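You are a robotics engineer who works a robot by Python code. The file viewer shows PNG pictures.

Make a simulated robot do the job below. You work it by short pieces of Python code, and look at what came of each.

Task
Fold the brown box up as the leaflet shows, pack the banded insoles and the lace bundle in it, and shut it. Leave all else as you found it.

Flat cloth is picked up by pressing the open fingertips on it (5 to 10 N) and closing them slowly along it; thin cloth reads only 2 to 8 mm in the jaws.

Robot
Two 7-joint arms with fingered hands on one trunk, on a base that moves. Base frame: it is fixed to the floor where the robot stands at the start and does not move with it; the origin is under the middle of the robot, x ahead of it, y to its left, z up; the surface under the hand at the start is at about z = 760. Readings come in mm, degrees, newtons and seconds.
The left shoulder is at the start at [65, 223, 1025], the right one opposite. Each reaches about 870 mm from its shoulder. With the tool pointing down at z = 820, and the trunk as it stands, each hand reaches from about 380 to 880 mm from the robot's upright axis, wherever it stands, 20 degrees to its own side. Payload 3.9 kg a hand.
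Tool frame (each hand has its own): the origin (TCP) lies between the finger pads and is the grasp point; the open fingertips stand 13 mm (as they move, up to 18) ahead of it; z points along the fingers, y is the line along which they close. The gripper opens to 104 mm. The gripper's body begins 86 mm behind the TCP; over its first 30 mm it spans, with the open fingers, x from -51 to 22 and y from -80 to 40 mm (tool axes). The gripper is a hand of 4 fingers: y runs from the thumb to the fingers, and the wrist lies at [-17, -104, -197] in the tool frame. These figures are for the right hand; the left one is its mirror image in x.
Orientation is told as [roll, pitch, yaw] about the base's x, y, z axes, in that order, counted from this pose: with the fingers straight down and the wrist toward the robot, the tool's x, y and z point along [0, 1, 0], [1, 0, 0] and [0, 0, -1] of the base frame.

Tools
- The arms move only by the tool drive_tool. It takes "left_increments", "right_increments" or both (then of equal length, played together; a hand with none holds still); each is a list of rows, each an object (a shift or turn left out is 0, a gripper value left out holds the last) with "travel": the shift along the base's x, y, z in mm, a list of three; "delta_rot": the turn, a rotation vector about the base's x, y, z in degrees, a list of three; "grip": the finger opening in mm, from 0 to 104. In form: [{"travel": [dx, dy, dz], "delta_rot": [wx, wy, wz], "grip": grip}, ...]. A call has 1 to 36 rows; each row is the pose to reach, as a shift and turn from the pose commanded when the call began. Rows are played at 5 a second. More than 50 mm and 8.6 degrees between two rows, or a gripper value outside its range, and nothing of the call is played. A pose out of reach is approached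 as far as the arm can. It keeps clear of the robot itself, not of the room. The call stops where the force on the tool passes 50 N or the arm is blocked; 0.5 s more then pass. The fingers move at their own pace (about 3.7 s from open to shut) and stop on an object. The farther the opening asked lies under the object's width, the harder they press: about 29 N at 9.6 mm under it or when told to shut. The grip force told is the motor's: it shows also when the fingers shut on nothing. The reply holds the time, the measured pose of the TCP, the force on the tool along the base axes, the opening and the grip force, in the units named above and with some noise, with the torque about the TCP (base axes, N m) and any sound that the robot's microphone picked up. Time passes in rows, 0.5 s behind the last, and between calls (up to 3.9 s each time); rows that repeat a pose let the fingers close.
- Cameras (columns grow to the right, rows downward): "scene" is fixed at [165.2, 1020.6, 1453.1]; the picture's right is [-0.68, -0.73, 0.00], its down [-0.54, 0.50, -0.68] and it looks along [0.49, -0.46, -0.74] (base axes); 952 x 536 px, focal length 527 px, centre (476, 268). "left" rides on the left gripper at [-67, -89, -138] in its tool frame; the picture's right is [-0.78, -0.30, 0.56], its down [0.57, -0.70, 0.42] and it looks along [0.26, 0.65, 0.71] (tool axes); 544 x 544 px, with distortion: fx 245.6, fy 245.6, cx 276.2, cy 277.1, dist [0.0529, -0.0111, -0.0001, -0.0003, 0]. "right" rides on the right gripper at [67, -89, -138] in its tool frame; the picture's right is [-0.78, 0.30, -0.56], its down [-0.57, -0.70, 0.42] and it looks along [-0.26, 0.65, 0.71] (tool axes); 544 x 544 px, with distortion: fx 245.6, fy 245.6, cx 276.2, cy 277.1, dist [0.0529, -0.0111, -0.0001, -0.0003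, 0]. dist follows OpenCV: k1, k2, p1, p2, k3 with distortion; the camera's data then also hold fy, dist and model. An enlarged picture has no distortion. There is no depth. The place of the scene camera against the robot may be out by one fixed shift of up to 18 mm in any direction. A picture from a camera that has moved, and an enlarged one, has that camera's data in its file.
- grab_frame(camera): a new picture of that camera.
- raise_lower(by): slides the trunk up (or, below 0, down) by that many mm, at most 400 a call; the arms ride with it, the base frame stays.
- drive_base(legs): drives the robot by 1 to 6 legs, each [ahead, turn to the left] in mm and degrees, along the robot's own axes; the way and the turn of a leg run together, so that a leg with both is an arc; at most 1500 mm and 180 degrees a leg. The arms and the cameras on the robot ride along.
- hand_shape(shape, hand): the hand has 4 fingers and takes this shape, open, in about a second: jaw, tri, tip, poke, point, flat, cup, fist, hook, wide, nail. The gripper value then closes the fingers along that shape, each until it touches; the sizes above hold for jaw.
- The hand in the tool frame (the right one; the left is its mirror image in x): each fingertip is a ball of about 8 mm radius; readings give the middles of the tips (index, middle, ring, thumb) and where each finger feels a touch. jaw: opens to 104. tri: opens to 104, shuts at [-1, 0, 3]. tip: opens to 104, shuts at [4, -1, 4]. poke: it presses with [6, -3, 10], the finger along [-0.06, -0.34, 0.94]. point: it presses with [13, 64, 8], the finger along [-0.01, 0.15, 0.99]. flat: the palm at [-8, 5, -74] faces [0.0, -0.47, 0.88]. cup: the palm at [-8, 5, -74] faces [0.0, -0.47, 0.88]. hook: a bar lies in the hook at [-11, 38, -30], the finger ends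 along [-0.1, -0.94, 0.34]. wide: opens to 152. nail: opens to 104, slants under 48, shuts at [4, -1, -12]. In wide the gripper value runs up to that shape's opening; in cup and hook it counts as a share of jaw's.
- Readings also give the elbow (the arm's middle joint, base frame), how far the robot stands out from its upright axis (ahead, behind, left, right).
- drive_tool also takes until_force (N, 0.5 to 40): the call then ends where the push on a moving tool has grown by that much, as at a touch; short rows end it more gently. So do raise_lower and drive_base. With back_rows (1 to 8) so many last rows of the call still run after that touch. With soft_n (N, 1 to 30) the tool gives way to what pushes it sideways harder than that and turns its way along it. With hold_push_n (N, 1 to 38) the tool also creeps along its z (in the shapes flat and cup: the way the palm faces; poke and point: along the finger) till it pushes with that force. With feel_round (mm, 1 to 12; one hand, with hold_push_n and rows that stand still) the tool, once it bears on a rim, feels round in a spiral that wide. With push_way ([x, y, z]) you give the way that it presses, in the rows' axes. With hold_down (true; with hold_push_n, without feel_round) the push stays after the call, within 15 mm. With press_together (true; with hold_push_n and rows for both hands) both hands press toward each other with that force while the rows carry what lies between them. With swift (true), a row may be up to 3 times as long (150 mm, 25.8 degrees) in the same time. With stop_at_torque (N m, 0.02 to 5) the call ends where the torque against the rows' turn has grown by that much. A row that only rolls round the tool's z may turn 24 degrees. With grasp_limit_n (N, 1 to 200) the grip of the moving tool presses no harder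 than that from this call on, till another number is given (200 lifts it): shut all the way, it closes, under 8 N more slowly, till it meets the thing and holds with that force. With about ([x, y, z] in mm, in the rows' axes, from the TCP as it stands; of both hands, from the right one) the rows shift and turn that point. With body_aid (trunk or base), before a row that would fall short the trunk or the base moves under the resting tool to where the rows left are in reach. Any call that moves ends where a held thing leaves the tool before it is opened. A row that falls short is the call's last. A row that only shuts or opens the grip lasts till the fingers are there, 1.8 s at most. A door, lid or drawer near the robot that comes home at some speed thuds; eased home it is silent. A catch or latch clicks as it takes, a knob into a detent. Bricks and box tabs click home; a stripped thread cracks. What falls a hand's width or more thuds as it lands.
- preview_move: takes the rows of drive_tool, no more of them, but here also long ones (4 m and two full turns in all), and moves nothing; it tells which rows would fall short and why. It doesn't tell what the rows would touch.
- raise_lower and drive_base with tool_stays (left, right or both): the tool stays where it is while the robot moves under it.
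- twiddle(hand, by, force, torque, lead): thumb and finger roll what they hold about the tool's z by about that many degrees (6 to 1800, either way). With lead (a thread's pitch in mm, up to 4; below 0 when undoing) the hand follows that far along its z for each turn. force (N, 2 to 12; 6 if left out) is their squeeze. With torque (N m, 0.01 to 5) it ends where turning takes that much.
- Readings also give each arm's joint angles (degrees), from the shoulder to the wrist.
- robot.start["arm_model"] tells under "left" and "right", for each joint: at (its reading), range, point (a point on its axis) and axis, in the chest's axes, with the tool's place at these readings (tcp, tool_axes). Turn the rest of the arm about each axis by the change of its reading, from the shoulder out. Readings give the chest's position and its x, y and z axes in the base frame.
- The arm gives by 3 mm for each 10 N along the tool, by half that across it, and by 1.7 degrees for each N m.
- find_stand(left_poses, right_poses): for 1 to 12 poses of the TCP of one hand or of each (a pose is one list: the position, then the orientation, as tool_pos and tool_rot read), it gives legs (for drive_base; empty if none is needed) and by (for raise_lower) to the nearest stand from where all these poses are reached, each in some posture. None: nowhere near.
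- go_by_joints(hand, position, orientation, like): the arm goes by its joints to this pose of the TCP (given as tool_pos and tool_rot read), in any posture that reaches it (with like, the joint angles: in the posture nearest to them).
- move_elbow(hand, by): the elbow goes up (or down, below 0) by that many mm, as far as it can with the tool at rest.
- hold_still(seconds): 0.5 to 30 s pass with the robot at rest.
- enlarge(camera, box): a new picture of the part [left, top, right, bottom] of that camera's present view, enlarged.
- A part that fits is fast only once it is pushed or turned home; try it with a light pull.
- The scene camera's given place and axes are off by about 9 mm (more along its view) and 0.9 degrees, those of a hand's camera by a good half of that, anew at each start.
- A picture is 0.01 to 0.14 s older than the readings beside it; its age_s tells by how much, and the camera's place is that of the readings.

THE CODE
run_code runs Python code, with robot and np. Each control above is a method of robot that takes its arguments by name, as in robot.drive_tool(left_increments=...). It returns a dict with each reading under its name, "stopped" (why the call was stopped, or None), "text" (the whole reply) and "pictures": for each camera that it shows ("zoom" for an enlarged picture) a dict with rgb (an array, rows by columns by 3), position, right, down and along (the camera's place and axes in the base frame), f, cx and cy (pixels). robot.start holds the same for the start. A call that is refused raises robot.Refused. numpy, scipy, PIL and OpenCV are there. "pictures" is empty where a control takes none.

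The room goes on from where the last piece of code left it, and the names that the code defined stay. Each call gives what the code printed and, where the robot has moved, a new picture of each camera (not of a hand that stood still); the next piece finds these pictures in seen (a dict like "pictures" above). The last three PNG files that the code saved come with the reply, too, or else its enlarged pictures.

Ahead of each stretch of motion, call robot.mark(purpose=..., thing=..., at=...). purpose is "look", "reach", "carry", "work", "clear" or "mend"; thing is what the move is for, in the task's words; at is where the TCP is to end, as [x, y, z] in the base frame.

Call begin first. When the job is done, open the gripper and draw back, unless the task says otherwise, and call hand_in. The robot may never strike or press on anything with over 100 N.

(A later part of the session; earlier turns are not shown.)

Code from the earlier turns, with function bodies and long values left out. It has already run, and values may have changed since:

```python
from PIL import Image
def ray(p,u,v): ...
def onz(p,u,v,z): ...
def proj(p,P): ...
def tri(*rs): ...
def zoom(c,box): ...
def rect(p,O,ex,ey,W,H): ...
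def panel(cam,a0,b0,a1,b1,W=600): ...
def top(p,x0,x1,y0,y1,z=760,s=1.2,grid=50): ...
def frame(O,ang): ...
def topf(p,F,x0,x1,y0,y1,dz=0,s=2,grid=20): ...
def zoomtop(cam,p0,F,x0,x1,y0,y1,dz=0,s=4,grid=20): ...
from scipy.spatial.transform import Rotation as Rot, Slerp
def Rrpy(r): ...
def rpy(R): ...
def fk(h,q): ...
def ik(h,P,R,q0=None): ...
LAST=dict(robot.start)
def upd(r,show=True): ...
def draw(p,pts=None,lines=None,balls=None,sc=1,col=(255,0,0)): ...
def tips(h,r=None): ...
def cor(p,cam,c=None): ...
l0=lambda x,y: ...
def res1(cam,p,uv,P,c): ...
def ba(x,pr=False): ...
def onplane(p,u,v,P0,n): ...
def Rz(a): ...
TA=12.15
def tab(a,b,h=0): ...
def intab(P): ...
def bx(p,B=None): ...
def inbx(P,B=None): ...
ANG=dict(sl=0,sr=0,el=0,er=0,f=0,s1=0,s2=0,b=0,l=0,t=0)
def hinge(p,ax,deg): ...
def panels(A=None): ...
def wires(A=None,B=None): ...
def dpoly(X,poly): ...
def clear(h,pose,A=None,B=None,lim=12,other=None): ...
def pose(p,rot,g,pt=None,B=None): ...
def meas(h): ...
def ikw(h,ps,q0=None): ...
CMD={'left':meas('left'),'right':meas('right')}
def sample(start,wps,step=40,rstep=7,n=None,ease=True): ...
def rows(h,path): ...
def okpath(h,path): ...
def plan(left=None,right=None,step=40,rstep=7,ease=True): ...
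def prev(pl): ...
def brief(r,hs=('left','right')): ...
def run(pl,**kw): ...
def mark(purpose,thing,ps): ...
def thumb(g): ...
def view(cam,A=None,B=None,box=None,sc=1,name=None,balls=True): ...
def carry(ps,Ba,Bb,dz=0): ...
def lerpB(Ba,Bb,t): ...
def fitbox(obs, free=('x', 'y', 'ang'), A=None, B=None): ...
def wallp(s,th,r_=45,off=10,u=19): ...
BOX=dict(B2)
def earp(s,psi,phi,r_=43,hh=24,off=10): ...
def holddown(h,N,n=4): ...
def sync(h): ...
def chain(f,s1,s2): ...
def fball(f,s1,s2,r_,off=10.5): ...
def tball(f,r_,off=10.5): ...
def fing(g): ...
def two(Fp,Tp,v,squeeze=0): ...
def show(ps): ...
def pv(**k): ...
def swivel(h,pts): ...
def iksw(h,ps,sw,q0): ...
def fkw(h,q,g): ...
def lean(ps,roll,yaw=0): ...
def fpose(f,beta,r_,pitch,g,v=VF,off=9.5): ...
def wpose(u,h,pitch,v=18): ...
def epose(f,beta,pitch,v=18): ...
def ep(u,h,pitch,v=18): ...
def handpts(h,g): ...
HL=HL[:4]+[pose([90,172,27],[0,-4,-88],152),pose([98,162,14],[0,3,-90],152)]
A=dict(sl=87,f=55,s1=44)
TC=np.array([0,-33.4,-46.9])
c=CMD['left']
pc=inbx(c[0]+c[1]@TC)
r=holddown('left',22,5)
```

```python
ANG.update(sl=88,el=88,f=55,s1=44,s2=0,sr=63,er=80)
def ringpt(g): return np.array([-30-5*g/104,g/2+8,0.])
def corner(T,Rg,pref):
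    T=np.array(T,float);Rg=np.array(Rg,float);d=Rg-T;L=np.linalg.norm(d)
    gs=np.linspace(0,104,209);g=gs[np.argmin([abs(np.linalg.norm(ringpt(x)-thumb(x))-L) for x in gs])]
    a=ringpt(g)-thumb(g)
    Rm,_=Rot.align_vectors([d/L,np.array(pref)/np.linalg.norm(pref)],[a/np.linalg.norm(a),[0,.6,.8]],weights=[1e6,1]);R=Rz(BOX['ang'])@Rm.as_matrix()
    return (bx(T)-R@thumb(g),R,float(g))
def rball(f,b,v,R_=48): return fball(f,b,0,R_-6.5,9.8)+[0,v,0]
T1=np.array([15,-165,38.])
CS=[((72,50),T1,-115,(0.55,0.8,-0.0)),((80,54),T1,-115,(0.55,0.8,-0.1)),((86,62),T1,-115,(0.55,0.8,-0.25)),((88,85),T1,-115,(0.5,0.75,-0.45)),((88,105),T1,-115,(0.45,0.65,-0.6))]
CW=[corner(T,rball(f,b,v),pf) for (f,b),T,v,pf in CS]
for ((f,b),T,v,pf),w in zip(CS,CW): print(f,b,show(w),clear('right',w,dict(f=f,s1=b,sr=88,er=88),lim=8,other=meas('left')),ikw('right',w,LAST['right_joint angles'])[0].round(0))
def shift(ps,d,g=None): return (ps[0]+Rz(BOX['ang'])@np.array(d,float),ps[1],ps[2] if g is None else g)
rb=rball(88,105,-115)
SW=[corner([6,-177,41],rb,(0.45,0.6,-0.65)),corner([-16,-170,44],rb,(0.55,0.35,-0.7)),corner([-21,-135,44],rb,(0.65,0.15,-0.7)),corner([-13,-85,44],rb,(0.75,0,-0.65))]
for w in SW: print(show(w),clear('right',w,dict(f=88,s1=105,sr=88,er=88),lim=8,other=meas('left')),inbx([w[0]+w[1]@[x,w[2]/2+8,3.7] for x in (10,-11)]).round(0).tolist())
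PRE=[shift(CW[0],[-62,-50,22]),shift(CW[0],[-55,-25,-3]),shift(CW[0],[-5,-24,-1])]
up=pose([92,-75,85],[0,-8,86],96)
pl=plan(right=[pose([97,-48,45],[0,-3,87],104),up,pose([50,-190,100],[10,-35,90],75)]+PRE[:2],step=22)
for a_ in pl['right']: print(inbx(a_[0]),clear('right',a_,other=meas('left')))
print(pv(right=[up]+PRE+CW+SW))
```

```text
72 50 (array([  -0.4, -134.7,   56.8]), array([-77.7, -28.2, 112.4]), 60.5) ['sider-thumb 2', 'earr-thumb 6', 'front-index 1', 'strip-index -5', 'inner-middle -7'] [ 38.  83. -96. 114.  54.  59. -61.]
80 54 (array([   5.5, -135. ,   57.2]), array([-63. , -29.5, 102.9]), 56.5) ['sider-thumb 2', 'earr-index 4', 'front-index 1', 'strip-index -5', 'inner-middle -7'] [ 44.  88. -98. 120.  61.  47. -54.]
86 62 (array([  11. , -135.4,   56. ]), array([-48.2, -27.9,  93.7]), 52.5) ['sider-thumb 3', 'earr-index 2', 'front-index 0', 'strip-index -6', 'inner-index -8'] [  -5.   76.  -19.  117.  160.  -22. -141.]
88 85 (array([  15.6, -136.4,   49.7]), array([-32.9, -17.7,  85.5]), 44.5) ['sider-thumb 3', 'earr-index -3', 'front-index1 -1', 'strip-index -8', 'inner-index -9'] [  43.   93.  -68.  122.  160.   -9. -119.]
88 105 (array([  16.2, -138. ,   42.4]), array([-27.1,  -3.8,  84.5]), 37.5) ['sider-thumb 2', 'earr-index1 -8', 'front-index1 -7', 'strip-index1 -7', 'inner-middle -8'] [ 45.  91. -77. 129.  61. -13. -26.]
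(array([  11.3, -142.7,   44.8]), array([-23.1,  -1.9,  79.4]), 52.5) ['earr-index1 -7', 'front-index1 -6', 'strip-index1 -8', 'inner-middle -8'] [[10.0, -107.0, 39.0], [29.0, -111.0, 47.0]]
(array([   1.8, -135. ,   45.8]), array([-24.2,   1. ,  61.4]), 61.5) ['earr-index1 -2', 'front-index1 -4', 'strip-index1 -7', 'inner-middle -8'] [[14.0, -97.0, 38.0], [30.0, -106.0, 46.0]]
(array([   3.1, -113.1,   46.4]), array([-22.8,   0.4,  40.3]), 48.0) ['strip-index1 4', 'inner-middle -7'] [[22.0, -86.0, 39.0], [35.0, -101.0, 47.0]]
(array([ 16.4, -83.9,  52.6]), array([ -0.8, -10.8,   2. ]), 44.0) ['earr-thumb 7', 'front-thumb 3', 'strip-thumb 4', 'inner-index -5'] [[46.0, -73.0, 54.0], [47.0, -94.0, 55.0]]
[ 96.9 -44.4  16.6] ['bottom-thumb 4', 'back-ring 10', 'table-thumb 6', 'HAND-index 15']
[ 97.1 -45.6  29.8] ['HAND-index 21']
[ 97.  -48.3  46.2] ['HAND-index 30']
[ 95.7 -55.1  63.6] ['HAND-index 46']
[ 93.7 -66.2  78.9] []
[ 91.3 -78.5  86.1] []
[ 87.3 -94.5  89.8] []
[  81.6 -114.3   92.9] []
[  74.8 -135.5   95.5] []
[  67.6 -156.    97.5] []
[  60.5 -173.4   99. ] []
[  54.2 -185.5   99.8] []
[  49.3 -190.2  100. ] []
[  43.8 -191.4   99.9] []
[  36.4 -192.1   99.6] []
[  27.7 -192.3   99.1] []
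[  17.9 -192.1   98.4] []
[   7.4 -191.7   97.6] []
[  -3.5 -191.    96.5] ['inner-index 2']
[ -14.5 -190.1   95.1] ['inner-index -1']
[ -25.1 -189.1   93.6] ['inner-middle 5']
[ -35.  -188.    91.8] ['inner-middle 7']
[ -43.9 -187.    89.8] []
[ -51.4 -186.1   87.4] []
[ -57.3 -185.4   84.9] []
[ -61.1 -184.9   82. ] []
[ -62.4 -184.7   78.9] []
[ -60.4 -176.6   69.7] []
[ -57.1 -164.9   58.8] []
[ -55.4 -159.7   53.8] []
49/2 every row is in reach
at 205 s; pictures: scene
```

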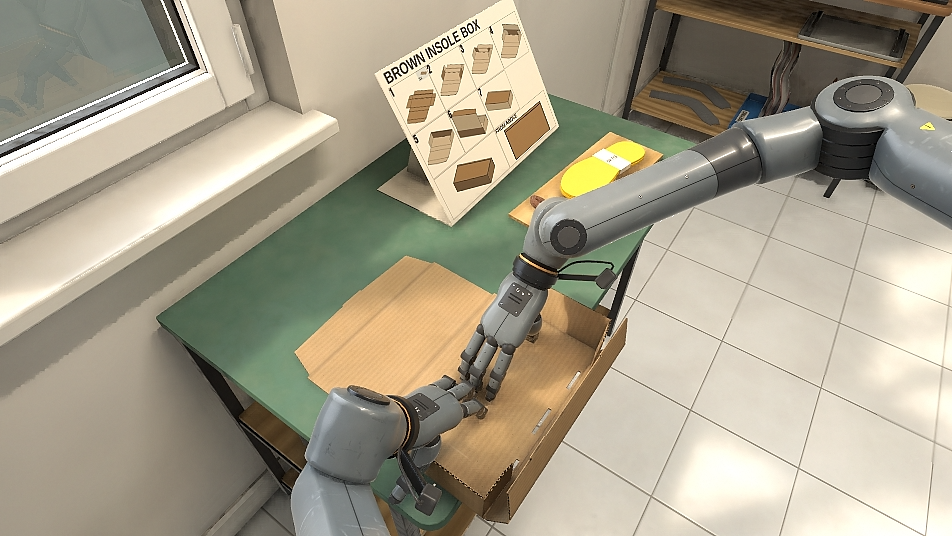

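```python
def ringpt(g): return np.array([7+5*g/104,g/2+8,3.5])   # now the index tip
CS=[((72,50),T1,-108,(0.75,0.6,0.25)),((80,54),T1,-108,(0.78,0.6,0.15)),((86,62),T1,-108,(0.8,0.58,0.0)),((88,85),T1,-108,(0.8,0.52,-0.25)),((88,105),T1,-108,(0.7,0.42,-0.55))]
CW=[corner(T,rball(f,b,v),pf) for (f,b),T,v,pf in CS]
def ft(w): return inbx([w[0]+w[1]@[x,w[2]/2+8,z] for x,z in ((10,3.5),(-11,4),(-32,0))]).round(0).tolist()
for ((f,b),T,v,pf),w in zip(CS,CW): print(f,b,show(w),clear('right',w,dict(f=f,s1=b,sr=88,er=88),lim=8,other=meas('left')),ft(w))
rb=rball(88,105,-108)
SW=[corner([4,-174,41],rb,(0.7,0.3,-0.6)),corner([-16,-165,44],rb,(0.7,0.15,-0.65)),corner([-19,-140,44],rb,(0.72,0.05,-0.65)),corner([-13,-117,44],rb,(0.75,0,-0.65))]
for w in SW: print(show(w),clear('right',w,dict(f=88,s1=105,sr=88,er=88),lim=8,other=meas('left')),ft(w))
PRE=[shift(CW[0],[-58,-55,18]),shift(CW[0],[-54,-28,-2]),shift(CW[0],[-5,-24,-1])]
APR=[pose([97,-48,45],[0,-3,87],104),up,pose([45,-205,100],[-10,-35,85],75)]+PRE[:2]
pl=plan(right=APR,step=22)
for a_ in pl['right'][5:]: print(inbx(a_[0]),clear('right',a_,other=meas('left')))
print(pv(right=[up]+PRE+CW+SW))
```

```text
72 50 (array([   6.4, -141.3,   74.1]), array([-76.7, -54.4, 104.2]), 71.0) ['sider-thumb 3', 'earr-thumb 6', 'inner-middle -2'] [[-1.0, -108.0, 103.0], [8.0, -123.0, 115.0], [14.0, -140.0, 128.0]]
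80 54 (array([  15.4, -141.1,   73. ]), array([-56.1, -53.8,  83.8]), 67.5) ['sider-thumb 3', 'earr-thumb 5', 'inner-middle -1'] [[16.0, -108.0, 101.0], [27.0, -123.0, 111.0], [33.0, -140.0, 122.0]]
86 62 (array([  23.5, -141. ,   69.6]), array([-38.2, -48.2,  66.7]), 64.0) ['sider-thumb 3', 'earr-thumb 5', 'front-thumb 6', 'inner-index -1'] [[31.0, -108.0, 94.0], [43.0, -123.0, 102.0], [51.0, -140.0, 113.0]]
88 85 (array([  30.6, -140.4,   61. ]), array([-26.9, -34.5,  55.2]), 57.0) ['sider-thumb 3', 'earr-thumb 3', 'front-thumb1 4', 'strip-thumb1 8', 'inner-index -1'] [[44.0, -108.0, 75.0], [57.0, -123.0, 83.0], [66.0, -139.0, 94.0]]
88 105 (array([  32.8, -139.6,   52.8]), array([-20.3, -21. ,  53.1]), 51.5) ['sider-thumb 2', 'earr-thumb1 2', 'front-thumb1 3', 'strip-thumb1 6', 'inner-index -1'] [[47.0, -108.0, 59.0], [61.0, -121.0, 65.0], [73.0, -136.0, 75.0]]
(array([  27.4, -144. ,   54.6]), array([-23.3, -16.1,  50.4]), 63.5) ['inner-index -1'] [[47.0, -108.0, 59.0], [61.0, -122.0, 66.0], [72.0, -136.0, 78.0]]
(array([  17.1, -140.1,   55.9]), array([-19.2, -12.7,  35.8]), 69.0) ['inner-index -1'] [[47.0, -108.0, 59.0], [58.0, -125.0, 65.0], [67.0, -142.0, 76.0]]
(array([  14.5, -128.2,   55.4]), array([-12. , -13.5,  18.5]), 57.5) ['sider-ring 2', 'inner-index -1'] [[47.0, -108.0, 59.0], [52.0, -128.0, 62.0], [57.0, -147.0, 70.0]]
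(array([  16.3, -117.1,   54.5]), array([  0.6, -14.2,  -0.2]), 45.0) ['sider-ring -3', 'earr-thumb 5', 'front-thumb 3', 'strip-thumb 5', 'inner-middle -2'] [[47.0, -107.0, 59.0], [47.0, -128.0, 58.0], [46.0, -149.0, 62.0]]
[ 89.8 -85.   87.6] []
[  84.8 -104.4   91.1] []
[  78.3 -126.9   93.9] []
[  70.8 -150.3   96.2] []
[  63.  -172.2   98. ] []
[  55.4 -190.1   99.2] []
[  48.8 -201.8   99.9] []
[  43.4 -205.3  100. ] []
[  35.8 -205.7   99.9] []
[  25.2 -205.3   99.7] []
[  12.7 -204.3   99.3] []
[  -0.9 -203.    98.7] []
[ -14.5 -201.4   98. ] []
[ -27.3 -199.8   97. ] []
[ -38.2 -198.3   95.8] []
[ -46.5 -197.1   94.4] []
[ -51.1 -196.4   92.7] []
[ -51.  -190.1   87.1] []
[ -48.8 -175.9   76.9] []
[ -47.6 -169.3   72.1] ['inner-middle 12']
42/2 right hand would fall short: row 17, 18, 19, 20, 21 (row 17: joint 3, 5 at its end (1 is at the shoulder); short by 5.0 mm and 5.0 degrees; another posture of the arm reaches the last pose; with body_aid the robot looks for a place from which the rows are in reach)
at 205 s; pictures: scene
```

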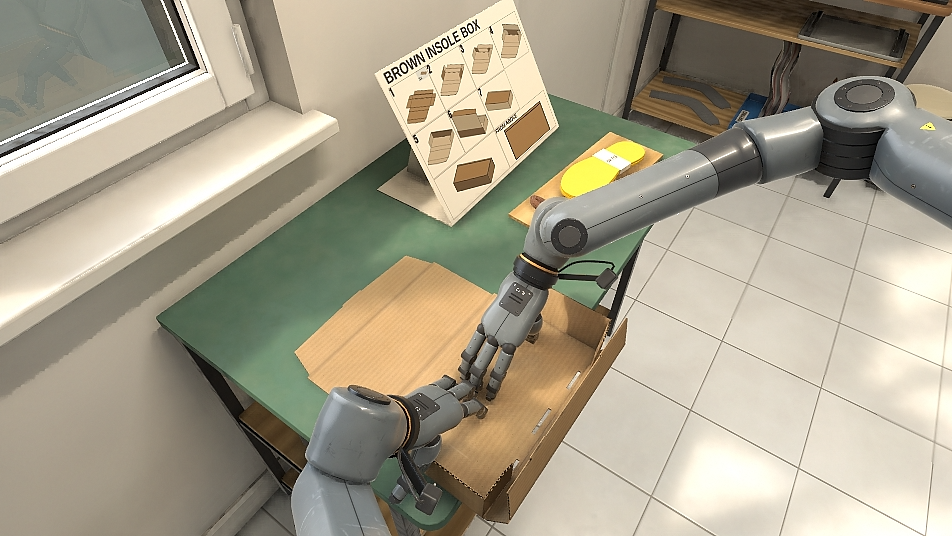

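```python
def build(k,dz=0):
    CS=[((72,50),(0.75-k,0.6+k,0.2+dz)),((80,54),(0.78-k,0.6+k,0.1+dz)),((86,62),(0.8-k,0.58+k,-0.05+dz)),((88,85),(0.8-k,0.52+k,-0.33+dz)),((88,105),(0.7-k,0.42+k,-0.62+dz/2))]
    CW=[corner(T1,rball(f,b,-108),pf) for (f,b),pf in CS]
    SW=[corner([4,-174,41],rball(88,105,-108),(0.6,0.35,-0.7)),corner([-17,-160,44],rball(88,105,-102),(0.65,0.2,-0.72)),corner([-19,-125,44],rball(88,105,-90),(0.68,0.08,-0.7)),corner([-13,-85,45],rball(88,105,-76),(0.72,0,-0.68))]
    PRE=[shift(CW[0],[-58,-55,18]),shift(CW[0],[-54,-28,-2]),shift(CW[0],[-5,-24,-1])]
    return CS,CW,SW,PRE
FIN=[two(fball(f,a,b,r_),tball(f,rt),-80) for f,a,b,r_,rt in [(90,90,35,41,45),(90,90,60,40,41),(90,90,90,36,34)]]
for k,dz in ((0.05,-0.05),(0.12,-0.05),(0.2,-0.1),(0.28,-0.1)):
    CS,CW,SW,PRE=build(k,dz);print(k,pv(right=APR[:3]+PRE+CW+SW+FIN)[:170])
    print('  ',[clear('right',w,dict(f=f,s1=b,sr=88,er=88),lim=0.5) for ((f,b),pf),w in zip(CS,CW)],ft(CW[0]),ft(CW[-1]))
```

```text
0.05 48/2 right hand would fall short: row 17, 18, 19, 20, 21, 22, 23, 24 (row 17: joint 3, 5 at its end (1 is at the shoulder); short by 14.0 mm and 13.0 degrees; another pos
   [['inner-middle -4'], ['inner-middle -3'], ['inner-middle -2'], ['inner-index -1'], ['inner-index -1']] [[-1.0, -108.0, 103.0], [11.0, -122.0, 115.0], [19.0, -137.0, 127.0]] [[47.0, -108.0, 59.0], [62.0, -121.0, 63.0], [76.0, -135.0, 71.0]]
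0.12 47/2 right hand would fall short: row 17, 18, 19, 20, 21, 22, 23, 24 (row 17: joint 3, 5 at its end (1 is at the shoulder); short by 13.0 mm and 12.0 degrees; another pos
   [['inner-middle -5'], ['inner-middle -5'], ['inner-middle -4'], ['inner-index -1'], ['inner-index -1']] [[-1.0, -108.0, 103.0], [12.0, -121.0, 114.0], [22.0, -136.0, 126.0]] [[47.0, -108.0, 59.0], [63.0, -121.0, 61.0], [78.0, -135.0, 67.0]]
0.2 46/2 right hand would fall short: row 16, 17, 18, 19, 20, 21, 22, 23 (row 16: joint 3, 5 at its end (1 is at the shoulder); short by 13.0 mm and 12.0 degrees; another pos
   [['inner-middle -6'], ['inner-middle -6'], ['inner-middle -6'], ['inner-middle -2'], ['inner-index -1']] [[-1.0, -108.0, 103.0], [15.0, -119.0, 113.0], [27.0, -132.0, 124.0]] [[47.0, -108.0, 59.0], [63.0, -120.0, 58.0], [79.0, -134.0, 62.0]]
0.28 47/2 every row is in reach
   [['inner-middle -6'], ['inner-middle -6'], ['inner-middle -6'], ['inner-middle -4'], ['inner-index -1']] [[-1.0, -108.0, 103.0], [16.0, -117.0, 112.0], [30.0, -130.0, 123.0]] [[47.0, -108.0, 59.0], [64.0, -120.0, 56.0], [80.0, -133.0, 57.0]]
at 205 s; pictures: scene
```

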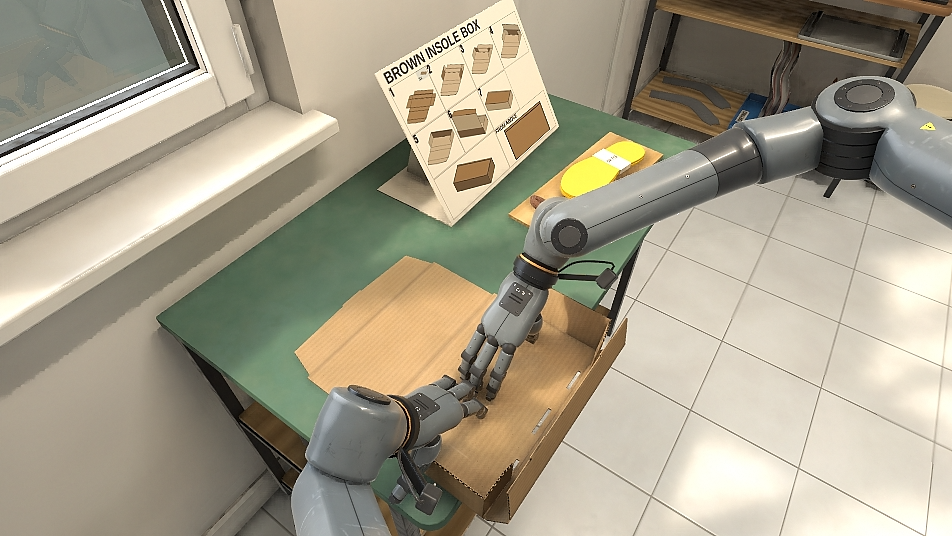

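```python
CS,CW,SW,PRE=build(0.1,-0.05)
m=meas('right');CMD['right']=(m[0]-[0,0,11],CMD['right'][1],104)
mark('reach','right front corner of the brown box',PRE[1])
r=run(plan(right=APR[:3],step=22));sync('right')
t=pv(right=PRE+CW+SW+FIN);print(t,r['right_elbow'])
if 'short' in t:
    r=upd(robot.move_elbow(hand='right',by=-(r['right_elbow'][2]-905)),False);brief(r,['right']);print(r['right_elbow'])
    print(pv(right=PRE+CW+SW+FIN))
```

```text
t 209.6 stopped: None {'left_still pressing with': 22, 'left_touch': [None, [7.7, 80.5, 1.4], None, [-4.4, -32.5, -49.8]], "right joints allow a turn about the tool's z of": [60.0, -120.0]}
  left box [ 98.5 123.4   8.1] rot [  0.8   3.  -90.7] F(box) [-4.6 -0.7 23. ] gap 138.3 gf 0.0 err [ 0.7 -0.6 -0.8]
    tips [[84.0, 47.2, 11.9], [108.4, 46.3, 11.1], [134.0, 47.0, 15.7], [100.6, 202.4, 22.0]] q [  89.   37. -125.   64.   -8.   43.   80.]
  right box [  43.9 -206.6   94.8] rot [-10.1 -34.7  85.5] F(box) [-0.4 -0.5  0.5] gap 77.2 gf 0.0 err [-1.1 -1.6 -5.2]
    tips [[37.3, -166.5, 115.2], [58.6, -169.6, 118.9], [79.6, -174.7, 125.7], [41.7, -243.0, 66.3]] q [  27.   83.  -40.   91.  162.  -58. -104.]
48/2 right hand would fall short: row 15, 16, 17, 18, 19, 20, 21, 22, 23, 24 (row 15: joint 3, 5 at its end (1 is at the shoulder); short by 7.0 mm and 6.0 degrees; another posture of the arm reaches the last pose; with body_aid the robot looks for a place from which the rows are in reach) [101.6, 208.9, 1096.9]
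t 211.6 stopped: None {'left_still pressing with': 22, 'left_touch': [None, [8.1, 81.2, 1.0], None, [-5.5, -32.9, -50.7]]}
  right box [  43.8 -206.9   94.7] rot [-10.2 -34.8  85.4] F(box) [ 0.1 -0.2 -0.2] gap 77.2 gf 0.1 err [-0.2 -0.3 -0.1]
    tips [[37.8, -166.2, 114.7], [58.5, -169.9, 118.9], [79.5, -175.2, 125.7], [41.5, -243.3, 66.2]] q [  8.  37.  14.  97. 106. -86. -74.]
[53.5, 297.3, 904.3]
48/2 every row is in reach
at 212 s; pictures: scene, right
```

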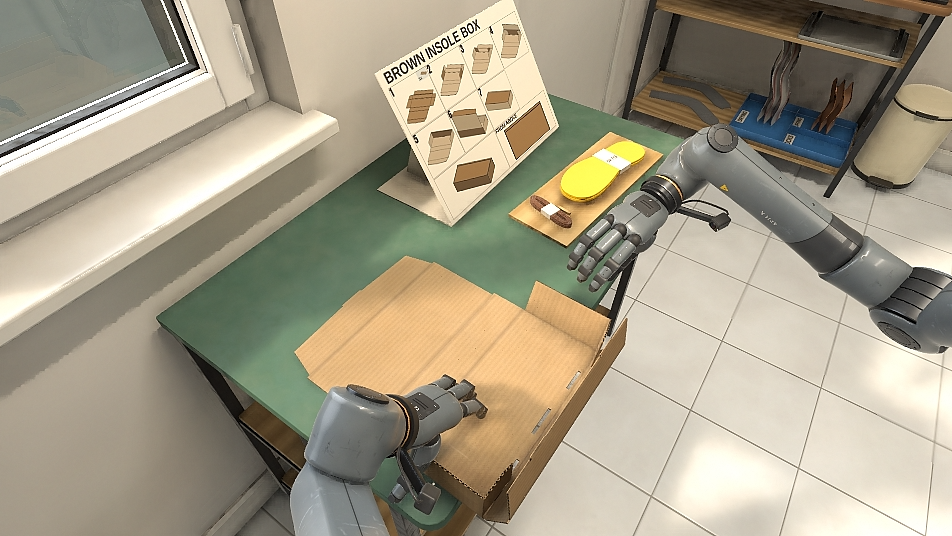

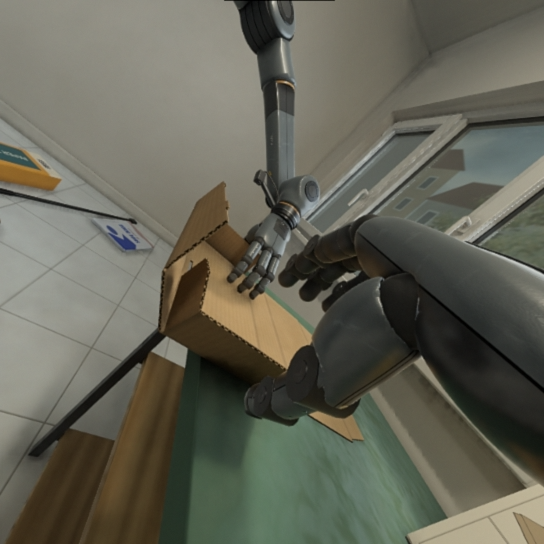

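```python
PRE=[shift(CW[0],[-66,-58,16]),shift(CW[0],[-64,-28,-4]),shift(CW[0],[-6,-24,-3])]
pl=plan(right=PRE[:2],step=20);print([clear('right',a_,dict(s1=40),lim=6) for a_ in pl['right']])
r=run(pl);sync('right')
mark('work','fold the front wall up and hold the right side wall upright',CW[0])
r=run(plan(right=[PRE[2],shift(CW[0],[0,0,-2])],step=7))
print(pv(right=CW[1:]+SW+FIN))
A=dict(f=72,s1=50,sr=87,er=88)
pl_=view('left',A,sc=1.6,name='a.png');pr=view('right',A,sc=1.6,name='b.png');pz=view('scene',A,box=[350,260,720,536],name='c.png',balls=False)
```

```text
[[], [], [], [], [], [], [], [], [], [], [], [], [], []]
t 215.4 stopped: None {'left_still pressing with': 22, 'left_touch': [[-16.9, 77.3, -2.3], [7.9, 84.0, -2.2], [37.3, 77.3, -1.1], [-4.8, -30.1, -52.3]], "right joints allow a turn about the tool's z of": [140.0, -120.0]}
  left box [ 98.8 125.7   5.7] rot [  0.8   3.4 -90.7] F(box) [-4.3  4.5 23.3] gap 140.4 gf 6.5 err [ 1.   1.6 -3.2]
    tips [[84.4, 50.2, 9.5], [108.7, 44.1, 10.8], [134.1, 53.0, 9.3], [99.2, 199.2, 17.9]] q [  89.   37. -126.   64.   -8.   44.   80.]
  right box [ -57.2 -168.5   68.8] rot [-63.6 -53.5 101.7] F(box) [ 0.4 -0.5  0.6] gap 74.3 gf 0.1 err [-0.8  0.6 -1.5]
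    tips [[-65.9, -133.6, 97.0], [-52.6, -147.3, 109.6], [-42.5, -163.1, 121.7], [-49.7, -193.2, 31.9]] q [ -27.   12.   20.  116.  126.  -70. -124.]
t 218.9 stopped: None {'left_still pressing with': 22, 'left_touch': [[-15.9, 77.3, -0.8], [8.9, 82.3, -1.9], [37.9, 77.0, -0.6], [-5.7, -32.0, -52.3]], 'right_touch': [[9.9, 39.8, 9.1], [-7.1, 41.3, 7.6], None, None], "right joints allow a turn about the tool's z of": [130.0, -360.0]}
  left box [100.7 130.5   6.9] rot [  0.3   3.2 -91.3] F(box) [-1.2 17.  23.4] gap 139.7 gf 6.3 err [ 2.9  6.5 -2. ]
    tips [[85.0, 56.5, 9.5], [110.1, 50.8, 11.7], [134.7, 57.7, 10.2], [104.6, 207.4, 20.7]] q [  88.   38. -125.   62.   -8.   45.   78.]
  right box [   6.3 -153.3   73.5] rot [-64.  -55.2 101.3] F(box) [ -2.6 -23.5  -0.3] gap 69.8 gf 0.0 err [0. 0. 0.]
    tips [[-1.9, -119.1, 102.8], [10.2, -139.2, 107.3], [21.1, -149.7, 126.5], [13.4, -177.0, 35.8]] q [ -17.   12.   17.  109.  122.  -65. -123.]
29/1 every row is in reach
at 219 s; pictures: scene, right, left, a.png, b.png, c.png
```

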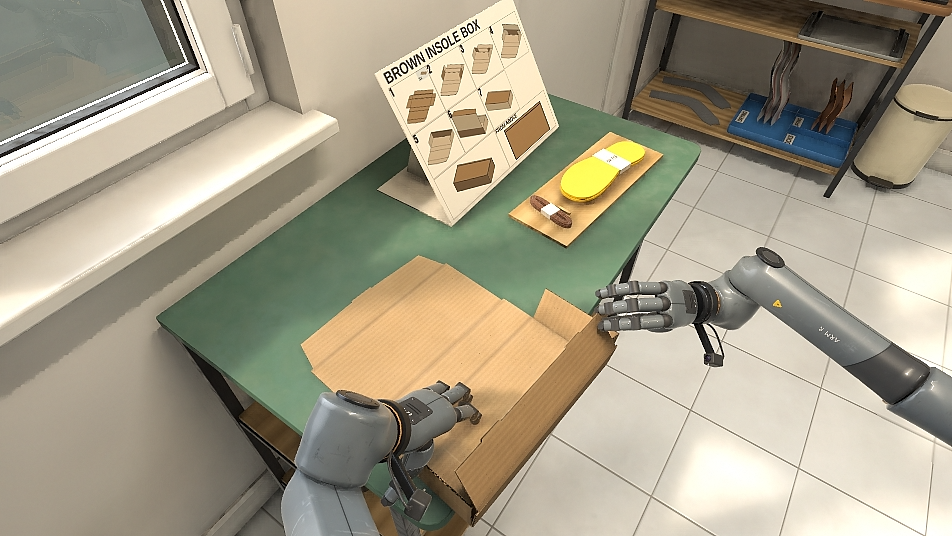

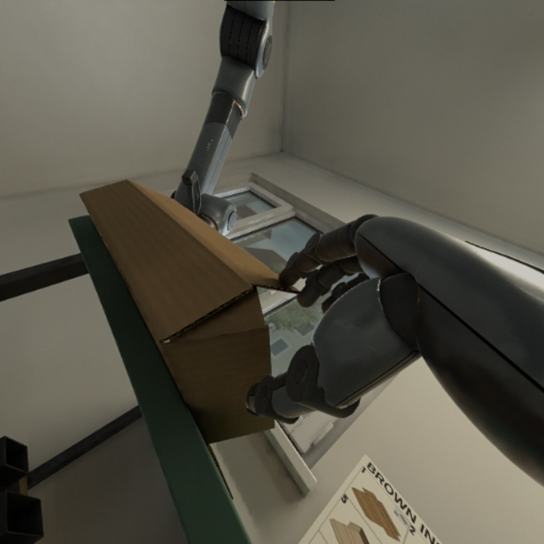

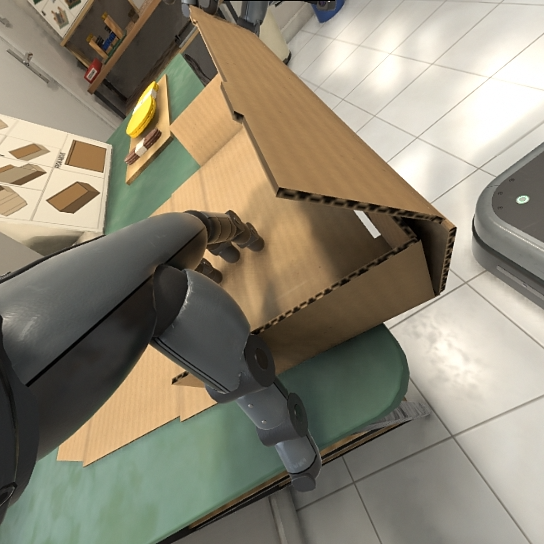

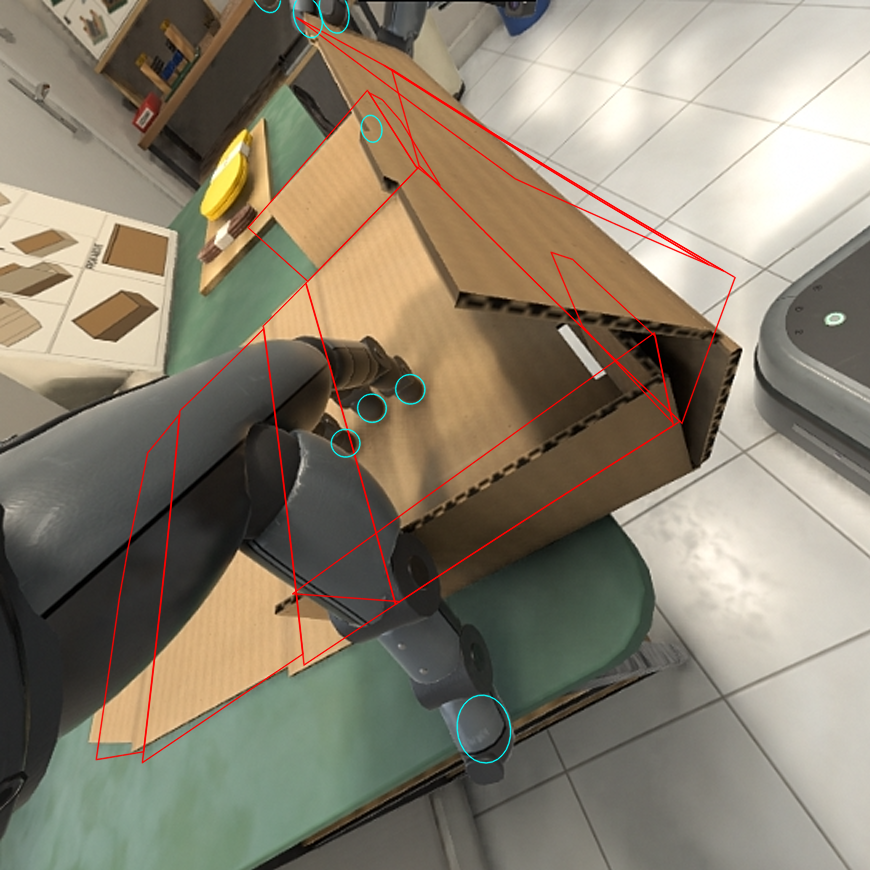

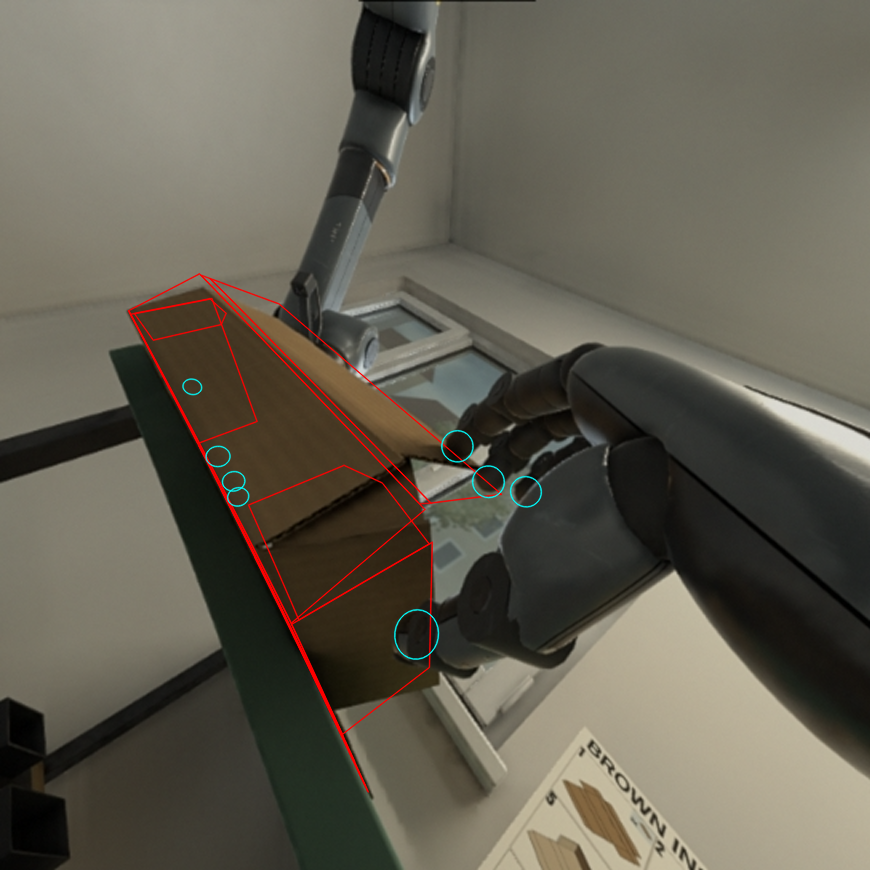

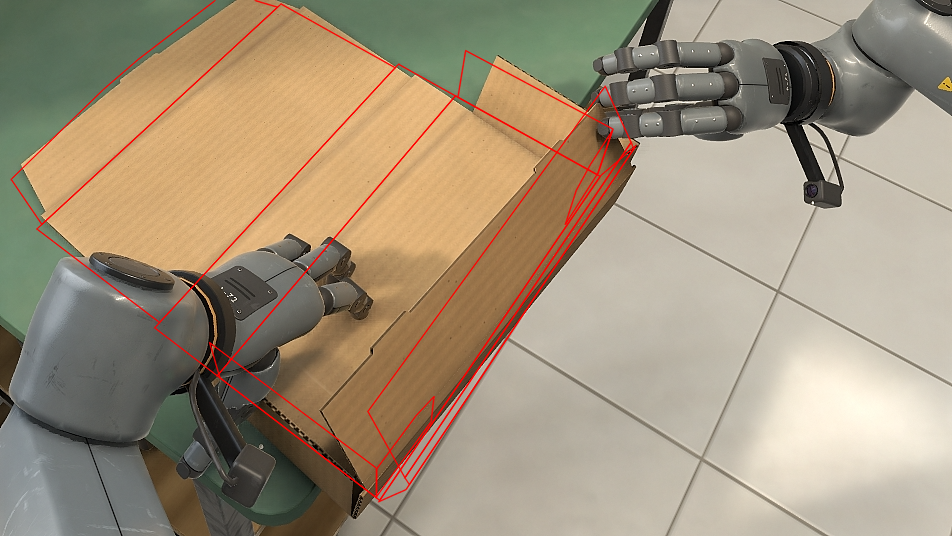

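```python
CMD['right']=shift(CW[0],[0,0,-2])
mark('mend','inner wall of the brown box',shift(CW[0],[-12,-22,-8]))
r=run(plan(right=[shift(CW[0],[0,-21,-2]),shift(CW[0],[-12,-23,-9])],step=6,ease=False))
ps=view('scene');pz=cor(zoom('scene',[280,240,700,536]),'scene');pr=cor(robot.grab_frame(camera='right')['pictures']['right'],'right');pl_=view('left')
Image.fromarray(pz['rgb']).save('a.png');Image.fromarray(draw(pr,sc=1.6)).save('b.png');Image.fromarray(draw(pl_,sc=1.6)).save('c.png')
```

```text
t 221.3 stopped: None {'left_still pressing with': 22, 'left_touch': [[-14.8, 75.8, -0.9], [8.3, 85.1, -1.7], [37.2, 77.1, -0.7], [-5.5, -30.8, -52.1]], 'right_touch': [[9.0, 40.2, 9.8], None, None, None], "right joints allow a turn about the tool's z of": [130.0, -360.0]}
  left box [101.  127.5   5.1] rot [  0.7   3.4 -90.2] F(box) [-0.4  7.7 23.5] gap 139.7 gf 5.0 err [ 3.2  3.5 -3.8]
    tips [[86.7, 52.0, 8.1], [112.1, 45.8, 10.3], [136.8, 54.4, 9.3], [101.6, 203.3, 18.1]] q [  89.   37. -126.   63.   -8.   44.   80.]
  right box [  -3.4 -167.3   67.4] rot [-63.6 -54.  102. ] F(box) [-0.7 -0.2  0.4] gap 74.6 gf 0.1 err [ 1.  -3.2  2.1]
    tips [[-11.8, -133.8, 95.7], [0.7, -147.2, 107.5], [11.3, -162.3, 120.3], [4.2, -191.7, 30.2]] q [ -18.   13.   19.  109.  123.  -68. -123.]
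at 221 s; pictures: scene, right, left, a.png, b.png, c.png
```

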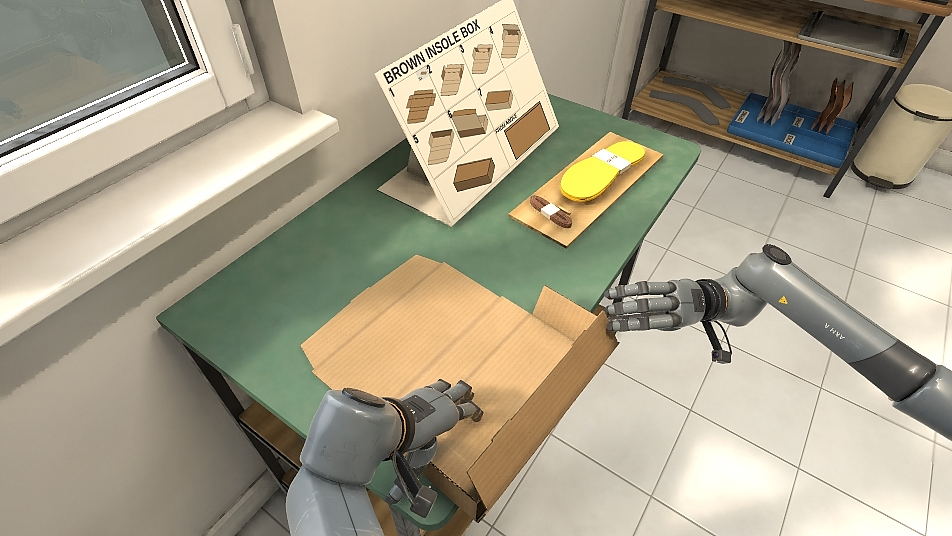

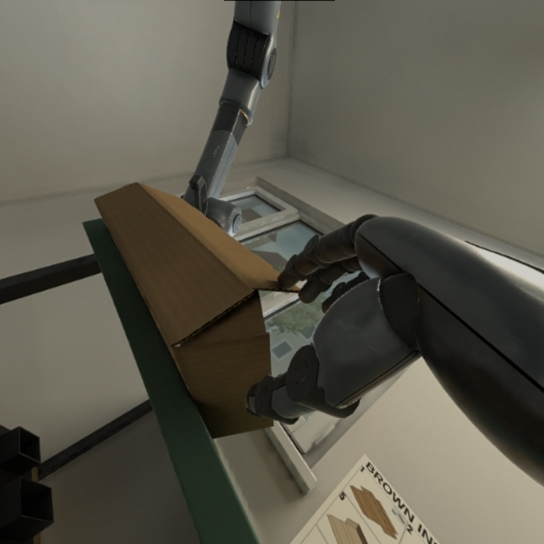

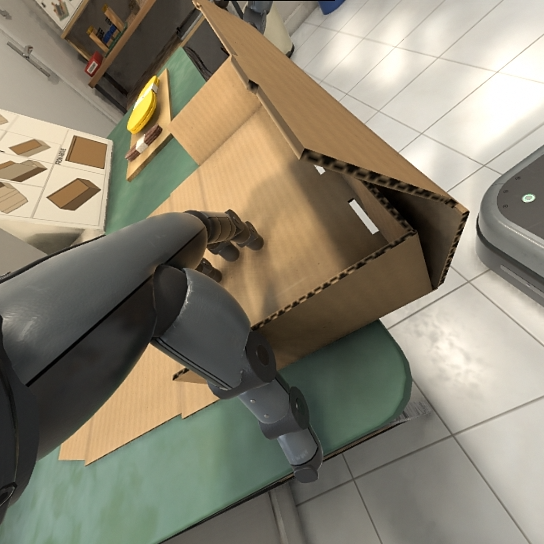

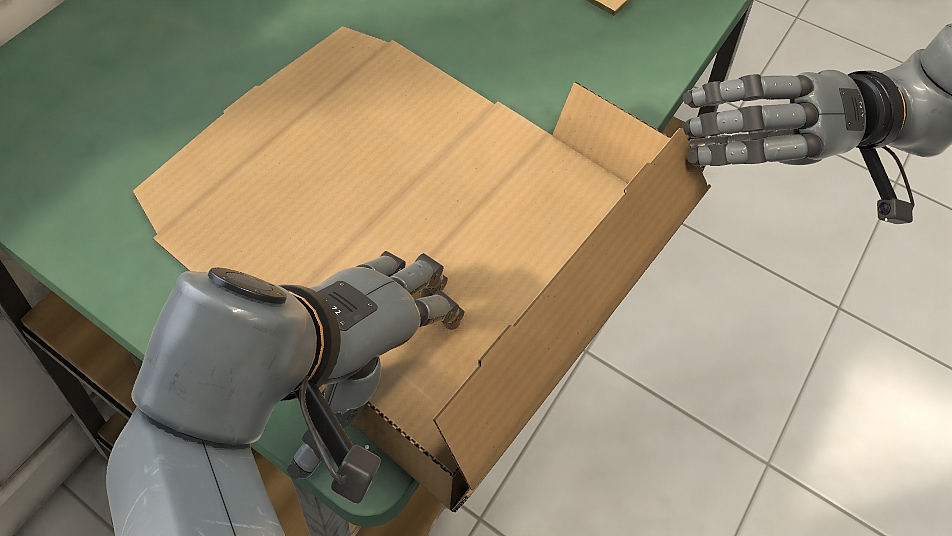

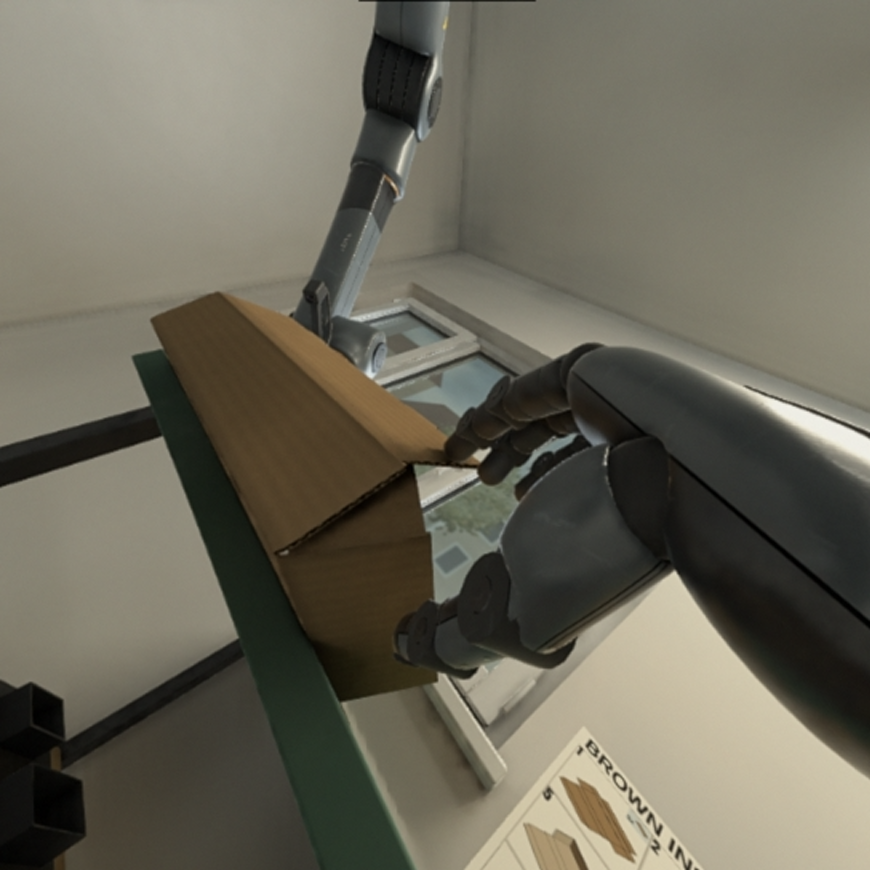

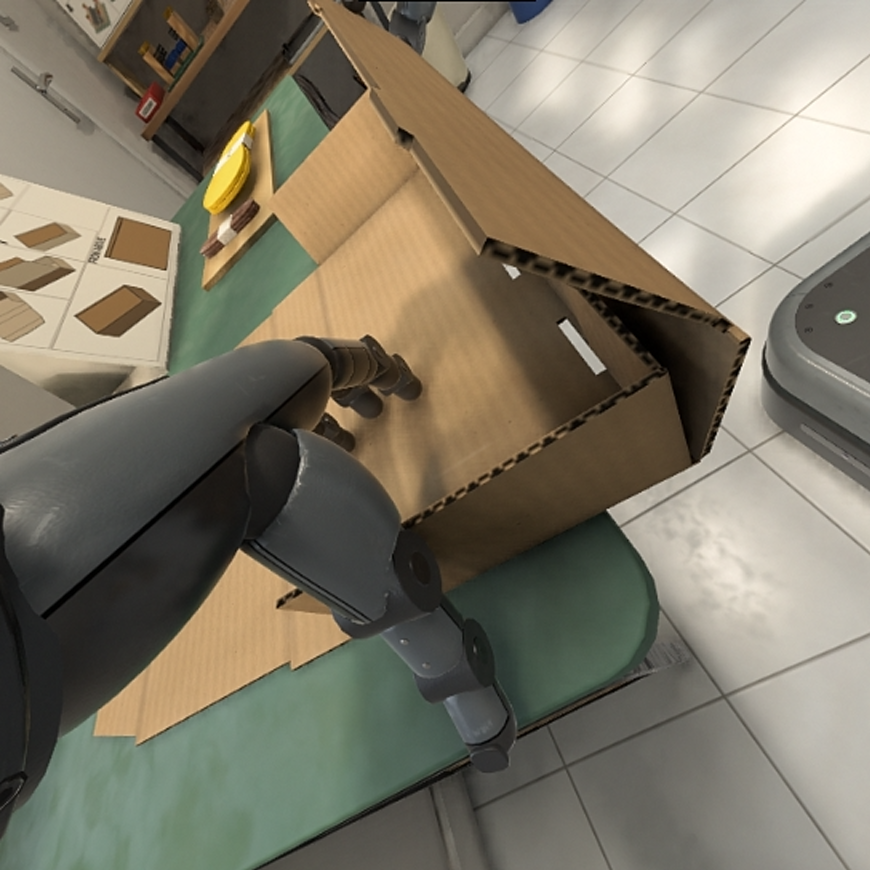

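```python
s_=lambda x,y:((x+.5)/1.6-.5,(y+.5)/1.6-.5)
A2,B2=fitbox([(pz,(133,191),'flap',1),(pz,(153,237),'lid',1),(pz,(344,26),'flap',4),(pz,(392,40),'lid',2),(pz,(497,101),'back',2),(pz,(575,82),'sider',2),(pz,(433,419),'inner',1),(pz,(681,128),'inner',2),
(pl_,s_(137,743),'lid',1),(pl_,s_(292,669),'back',1),(pl_,s_(663,371),'sidel',1),(pl_,s_(484,248),'inner',1),(pl_,s_(745,340),'front',1),(pr,s_(430,533),'sider',1),(pr,s_(412,465),'front',2),(pr,s_(281,551),'front',3),(pr,s_(152,320),'front',0)],free=('x','y','ang','f','s1','sl','sr'),A=dict(f=72,s1=50))
print(A2,intab(B2['O']),B2['ang']-TA)
BOX=dict(B2);ANG.update(A2)
Image.fromarray(draw(pz,lines=wires())).save('a.png');Image.fromarray(draw(pr,lines=wires(),balls=tips('right'),sc=1.6)).save('b.png')
print(inbx(tips('right')),inbx(tips('left')))
def inpanel(P,f,b):
    F,I=chain(f,b,0);O=I(np.array([[-58.5,0,1.5]]))[0];e=I(np.array([[-59.5,0,1.5]]))[0]-O;n=I(np.array([[-58.5,0,0.5]]))[0]-O
    P=np.array(P)-O;return np.c_[P@e,P[:,1],P@n].round(0).tolist()
print(inpanel(inbx(tips('right')),A2['f'],A2['s1']))
T1=np.array([15,-166,38.])
CS=[((75,52),42,(0.86,0.48,0.12)),((86,62),43,(0.85,0.5,-0.05)),((88,85),45,(0.8,0.52,-0.33)),((88,105),46,(0.68,0.42,-0.62))]
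CW=[corner(T1,rball(f,b,-102,R_),pf) for (f,b),R_,pf in CS]
for ((f,b),R_,pf),w in zip(CS,CW): print(f,b,show(w),clear('right',w,dict(f=f,s1=b,sr=88,er=88),lim=6),inpanel(ft(w),f,b))
SW=[corner([4,-175,41],rball(88,105,-102,46),(0.62,0.33,-0.7)),corner([-17,-160,44],rball(88,105,-98,46),(0.65,0.2,-0.72)),corner([-19,-125,44],rball(88,105,-88,46),(0.68,0.08,-0.7)),corner([-13,-85,45],rball(88,105,-76,46),(0.72,0,-0.68))]
print(pv(right=CW+SW+FIN))
```

```text
fit {'x': np.float64(-5.7), 'y': np.float64(9.7), 'ang': np.float64(-3.6), 'f': np.float64(5.3), 's1': np.float64(-5.2), 'sl': np.float64(3.9), 'sr': np.float64(-0.2)} res [-0.1 -0.6 -0.   0.4 -1.7  0.4  0.3 -0.1  0.8  0.4 -0.6 -0.9 -0.   0.6
  0.2 -0.3  2.2 -1.2  1.8 -0.8 -0.6  0.5  0.6  0.6 -1.   0.4 -0.6  0.2
 -4.   0.6 -1.8  1.3 -0.  -0.2]
{'sl': np.float64(91.85277897446414), 'sr': np.float64(62.75319676655127), 'el': 88, 'er': 80, 'f': np.float64(77.29694240060287), 's1': np.float64(44.814383227813195), 's2': 0, 'b': 0, 'l': 0, 't': 0} [ -47.9 -192.8    0. ] -4.971945899172896
[[   1.2 -144.7   95.7]
 [  14.4 -157.2  107.5]
 [  26.1 -171.6  120.3]
 [  20.8 -201.4   30.2]] [[ 87.7  47.    8.1]
 [113.3  42.5  10.3]
 [137.5  52.6   9.3]
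 [ 92.9 199.   18.1]]
[[39.0, -145.0, 8.0], [56.0, -157.0, 3.0], [73.0, -172.0, -0.0], [-6.0, -201.0, -44.0]]
75 52 (array([   7.6, -138.5,   71.6]), array([-76.9, -49.1,  99.9]), 71.0) ['sider-thumb 4', 'earr-thumb 6', 'inner-index -1'] [[42.0, -102.0, 10.0], [57.0, -117.0, 12.0], [71.0, -132.0, 17.0]]
86 62 (array([  20.9, -138. ,   68.9]), array([-50. , -44.9,  74. ]), 67.0) ['sider-thumb 4', 'earr-thumb 5', 'front-thumb 6', 'inner-index -1'] [[43.0, -102.0, 10.0], [58.0, -117.0, 13.0], [71.0, -132.0, 22.0]]
88 85 (array([  29.3, -137.6,   61.1]), array([-30.3, -32.6,  60.7]), 61.5) ['sider-thumb 3', 'earr-thumb 4', 'front-thumb1 5', 'inner-index -1'] [[45.0, -102.0, 10.0], [60.0, -116.0, 17.0], [71.0, -130.0, 28.0]]
88 105 (array([  32.1, -137. ,   53.1]), array([-21.1, -20. ,  57.7]), 56.5) ['sider-thumb 2', 'earr-thumb1 3', 'front-thumb1 4', 'inner-index -1'] [[46.0, -102.0, 10.0], [59.0, -115.0, 20.0], [70.0, -128.0, 33.0]]
32/1 right hand would fall short: row 16, 17, 18, 19, 20, 21, 22, 23, 24, 25, 26, 27, 28, 29, 30, 31, 32 (row 16: joint 3, 5 at its end (1 is at the shoulder); short by 6.0 mm and 5.0 degrees; another posture of the arm reaches the last pose; with body_aid the robot looks for a place from which the rows are in reach)
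at 221 s; pictures: scene, a.png, b.png
```

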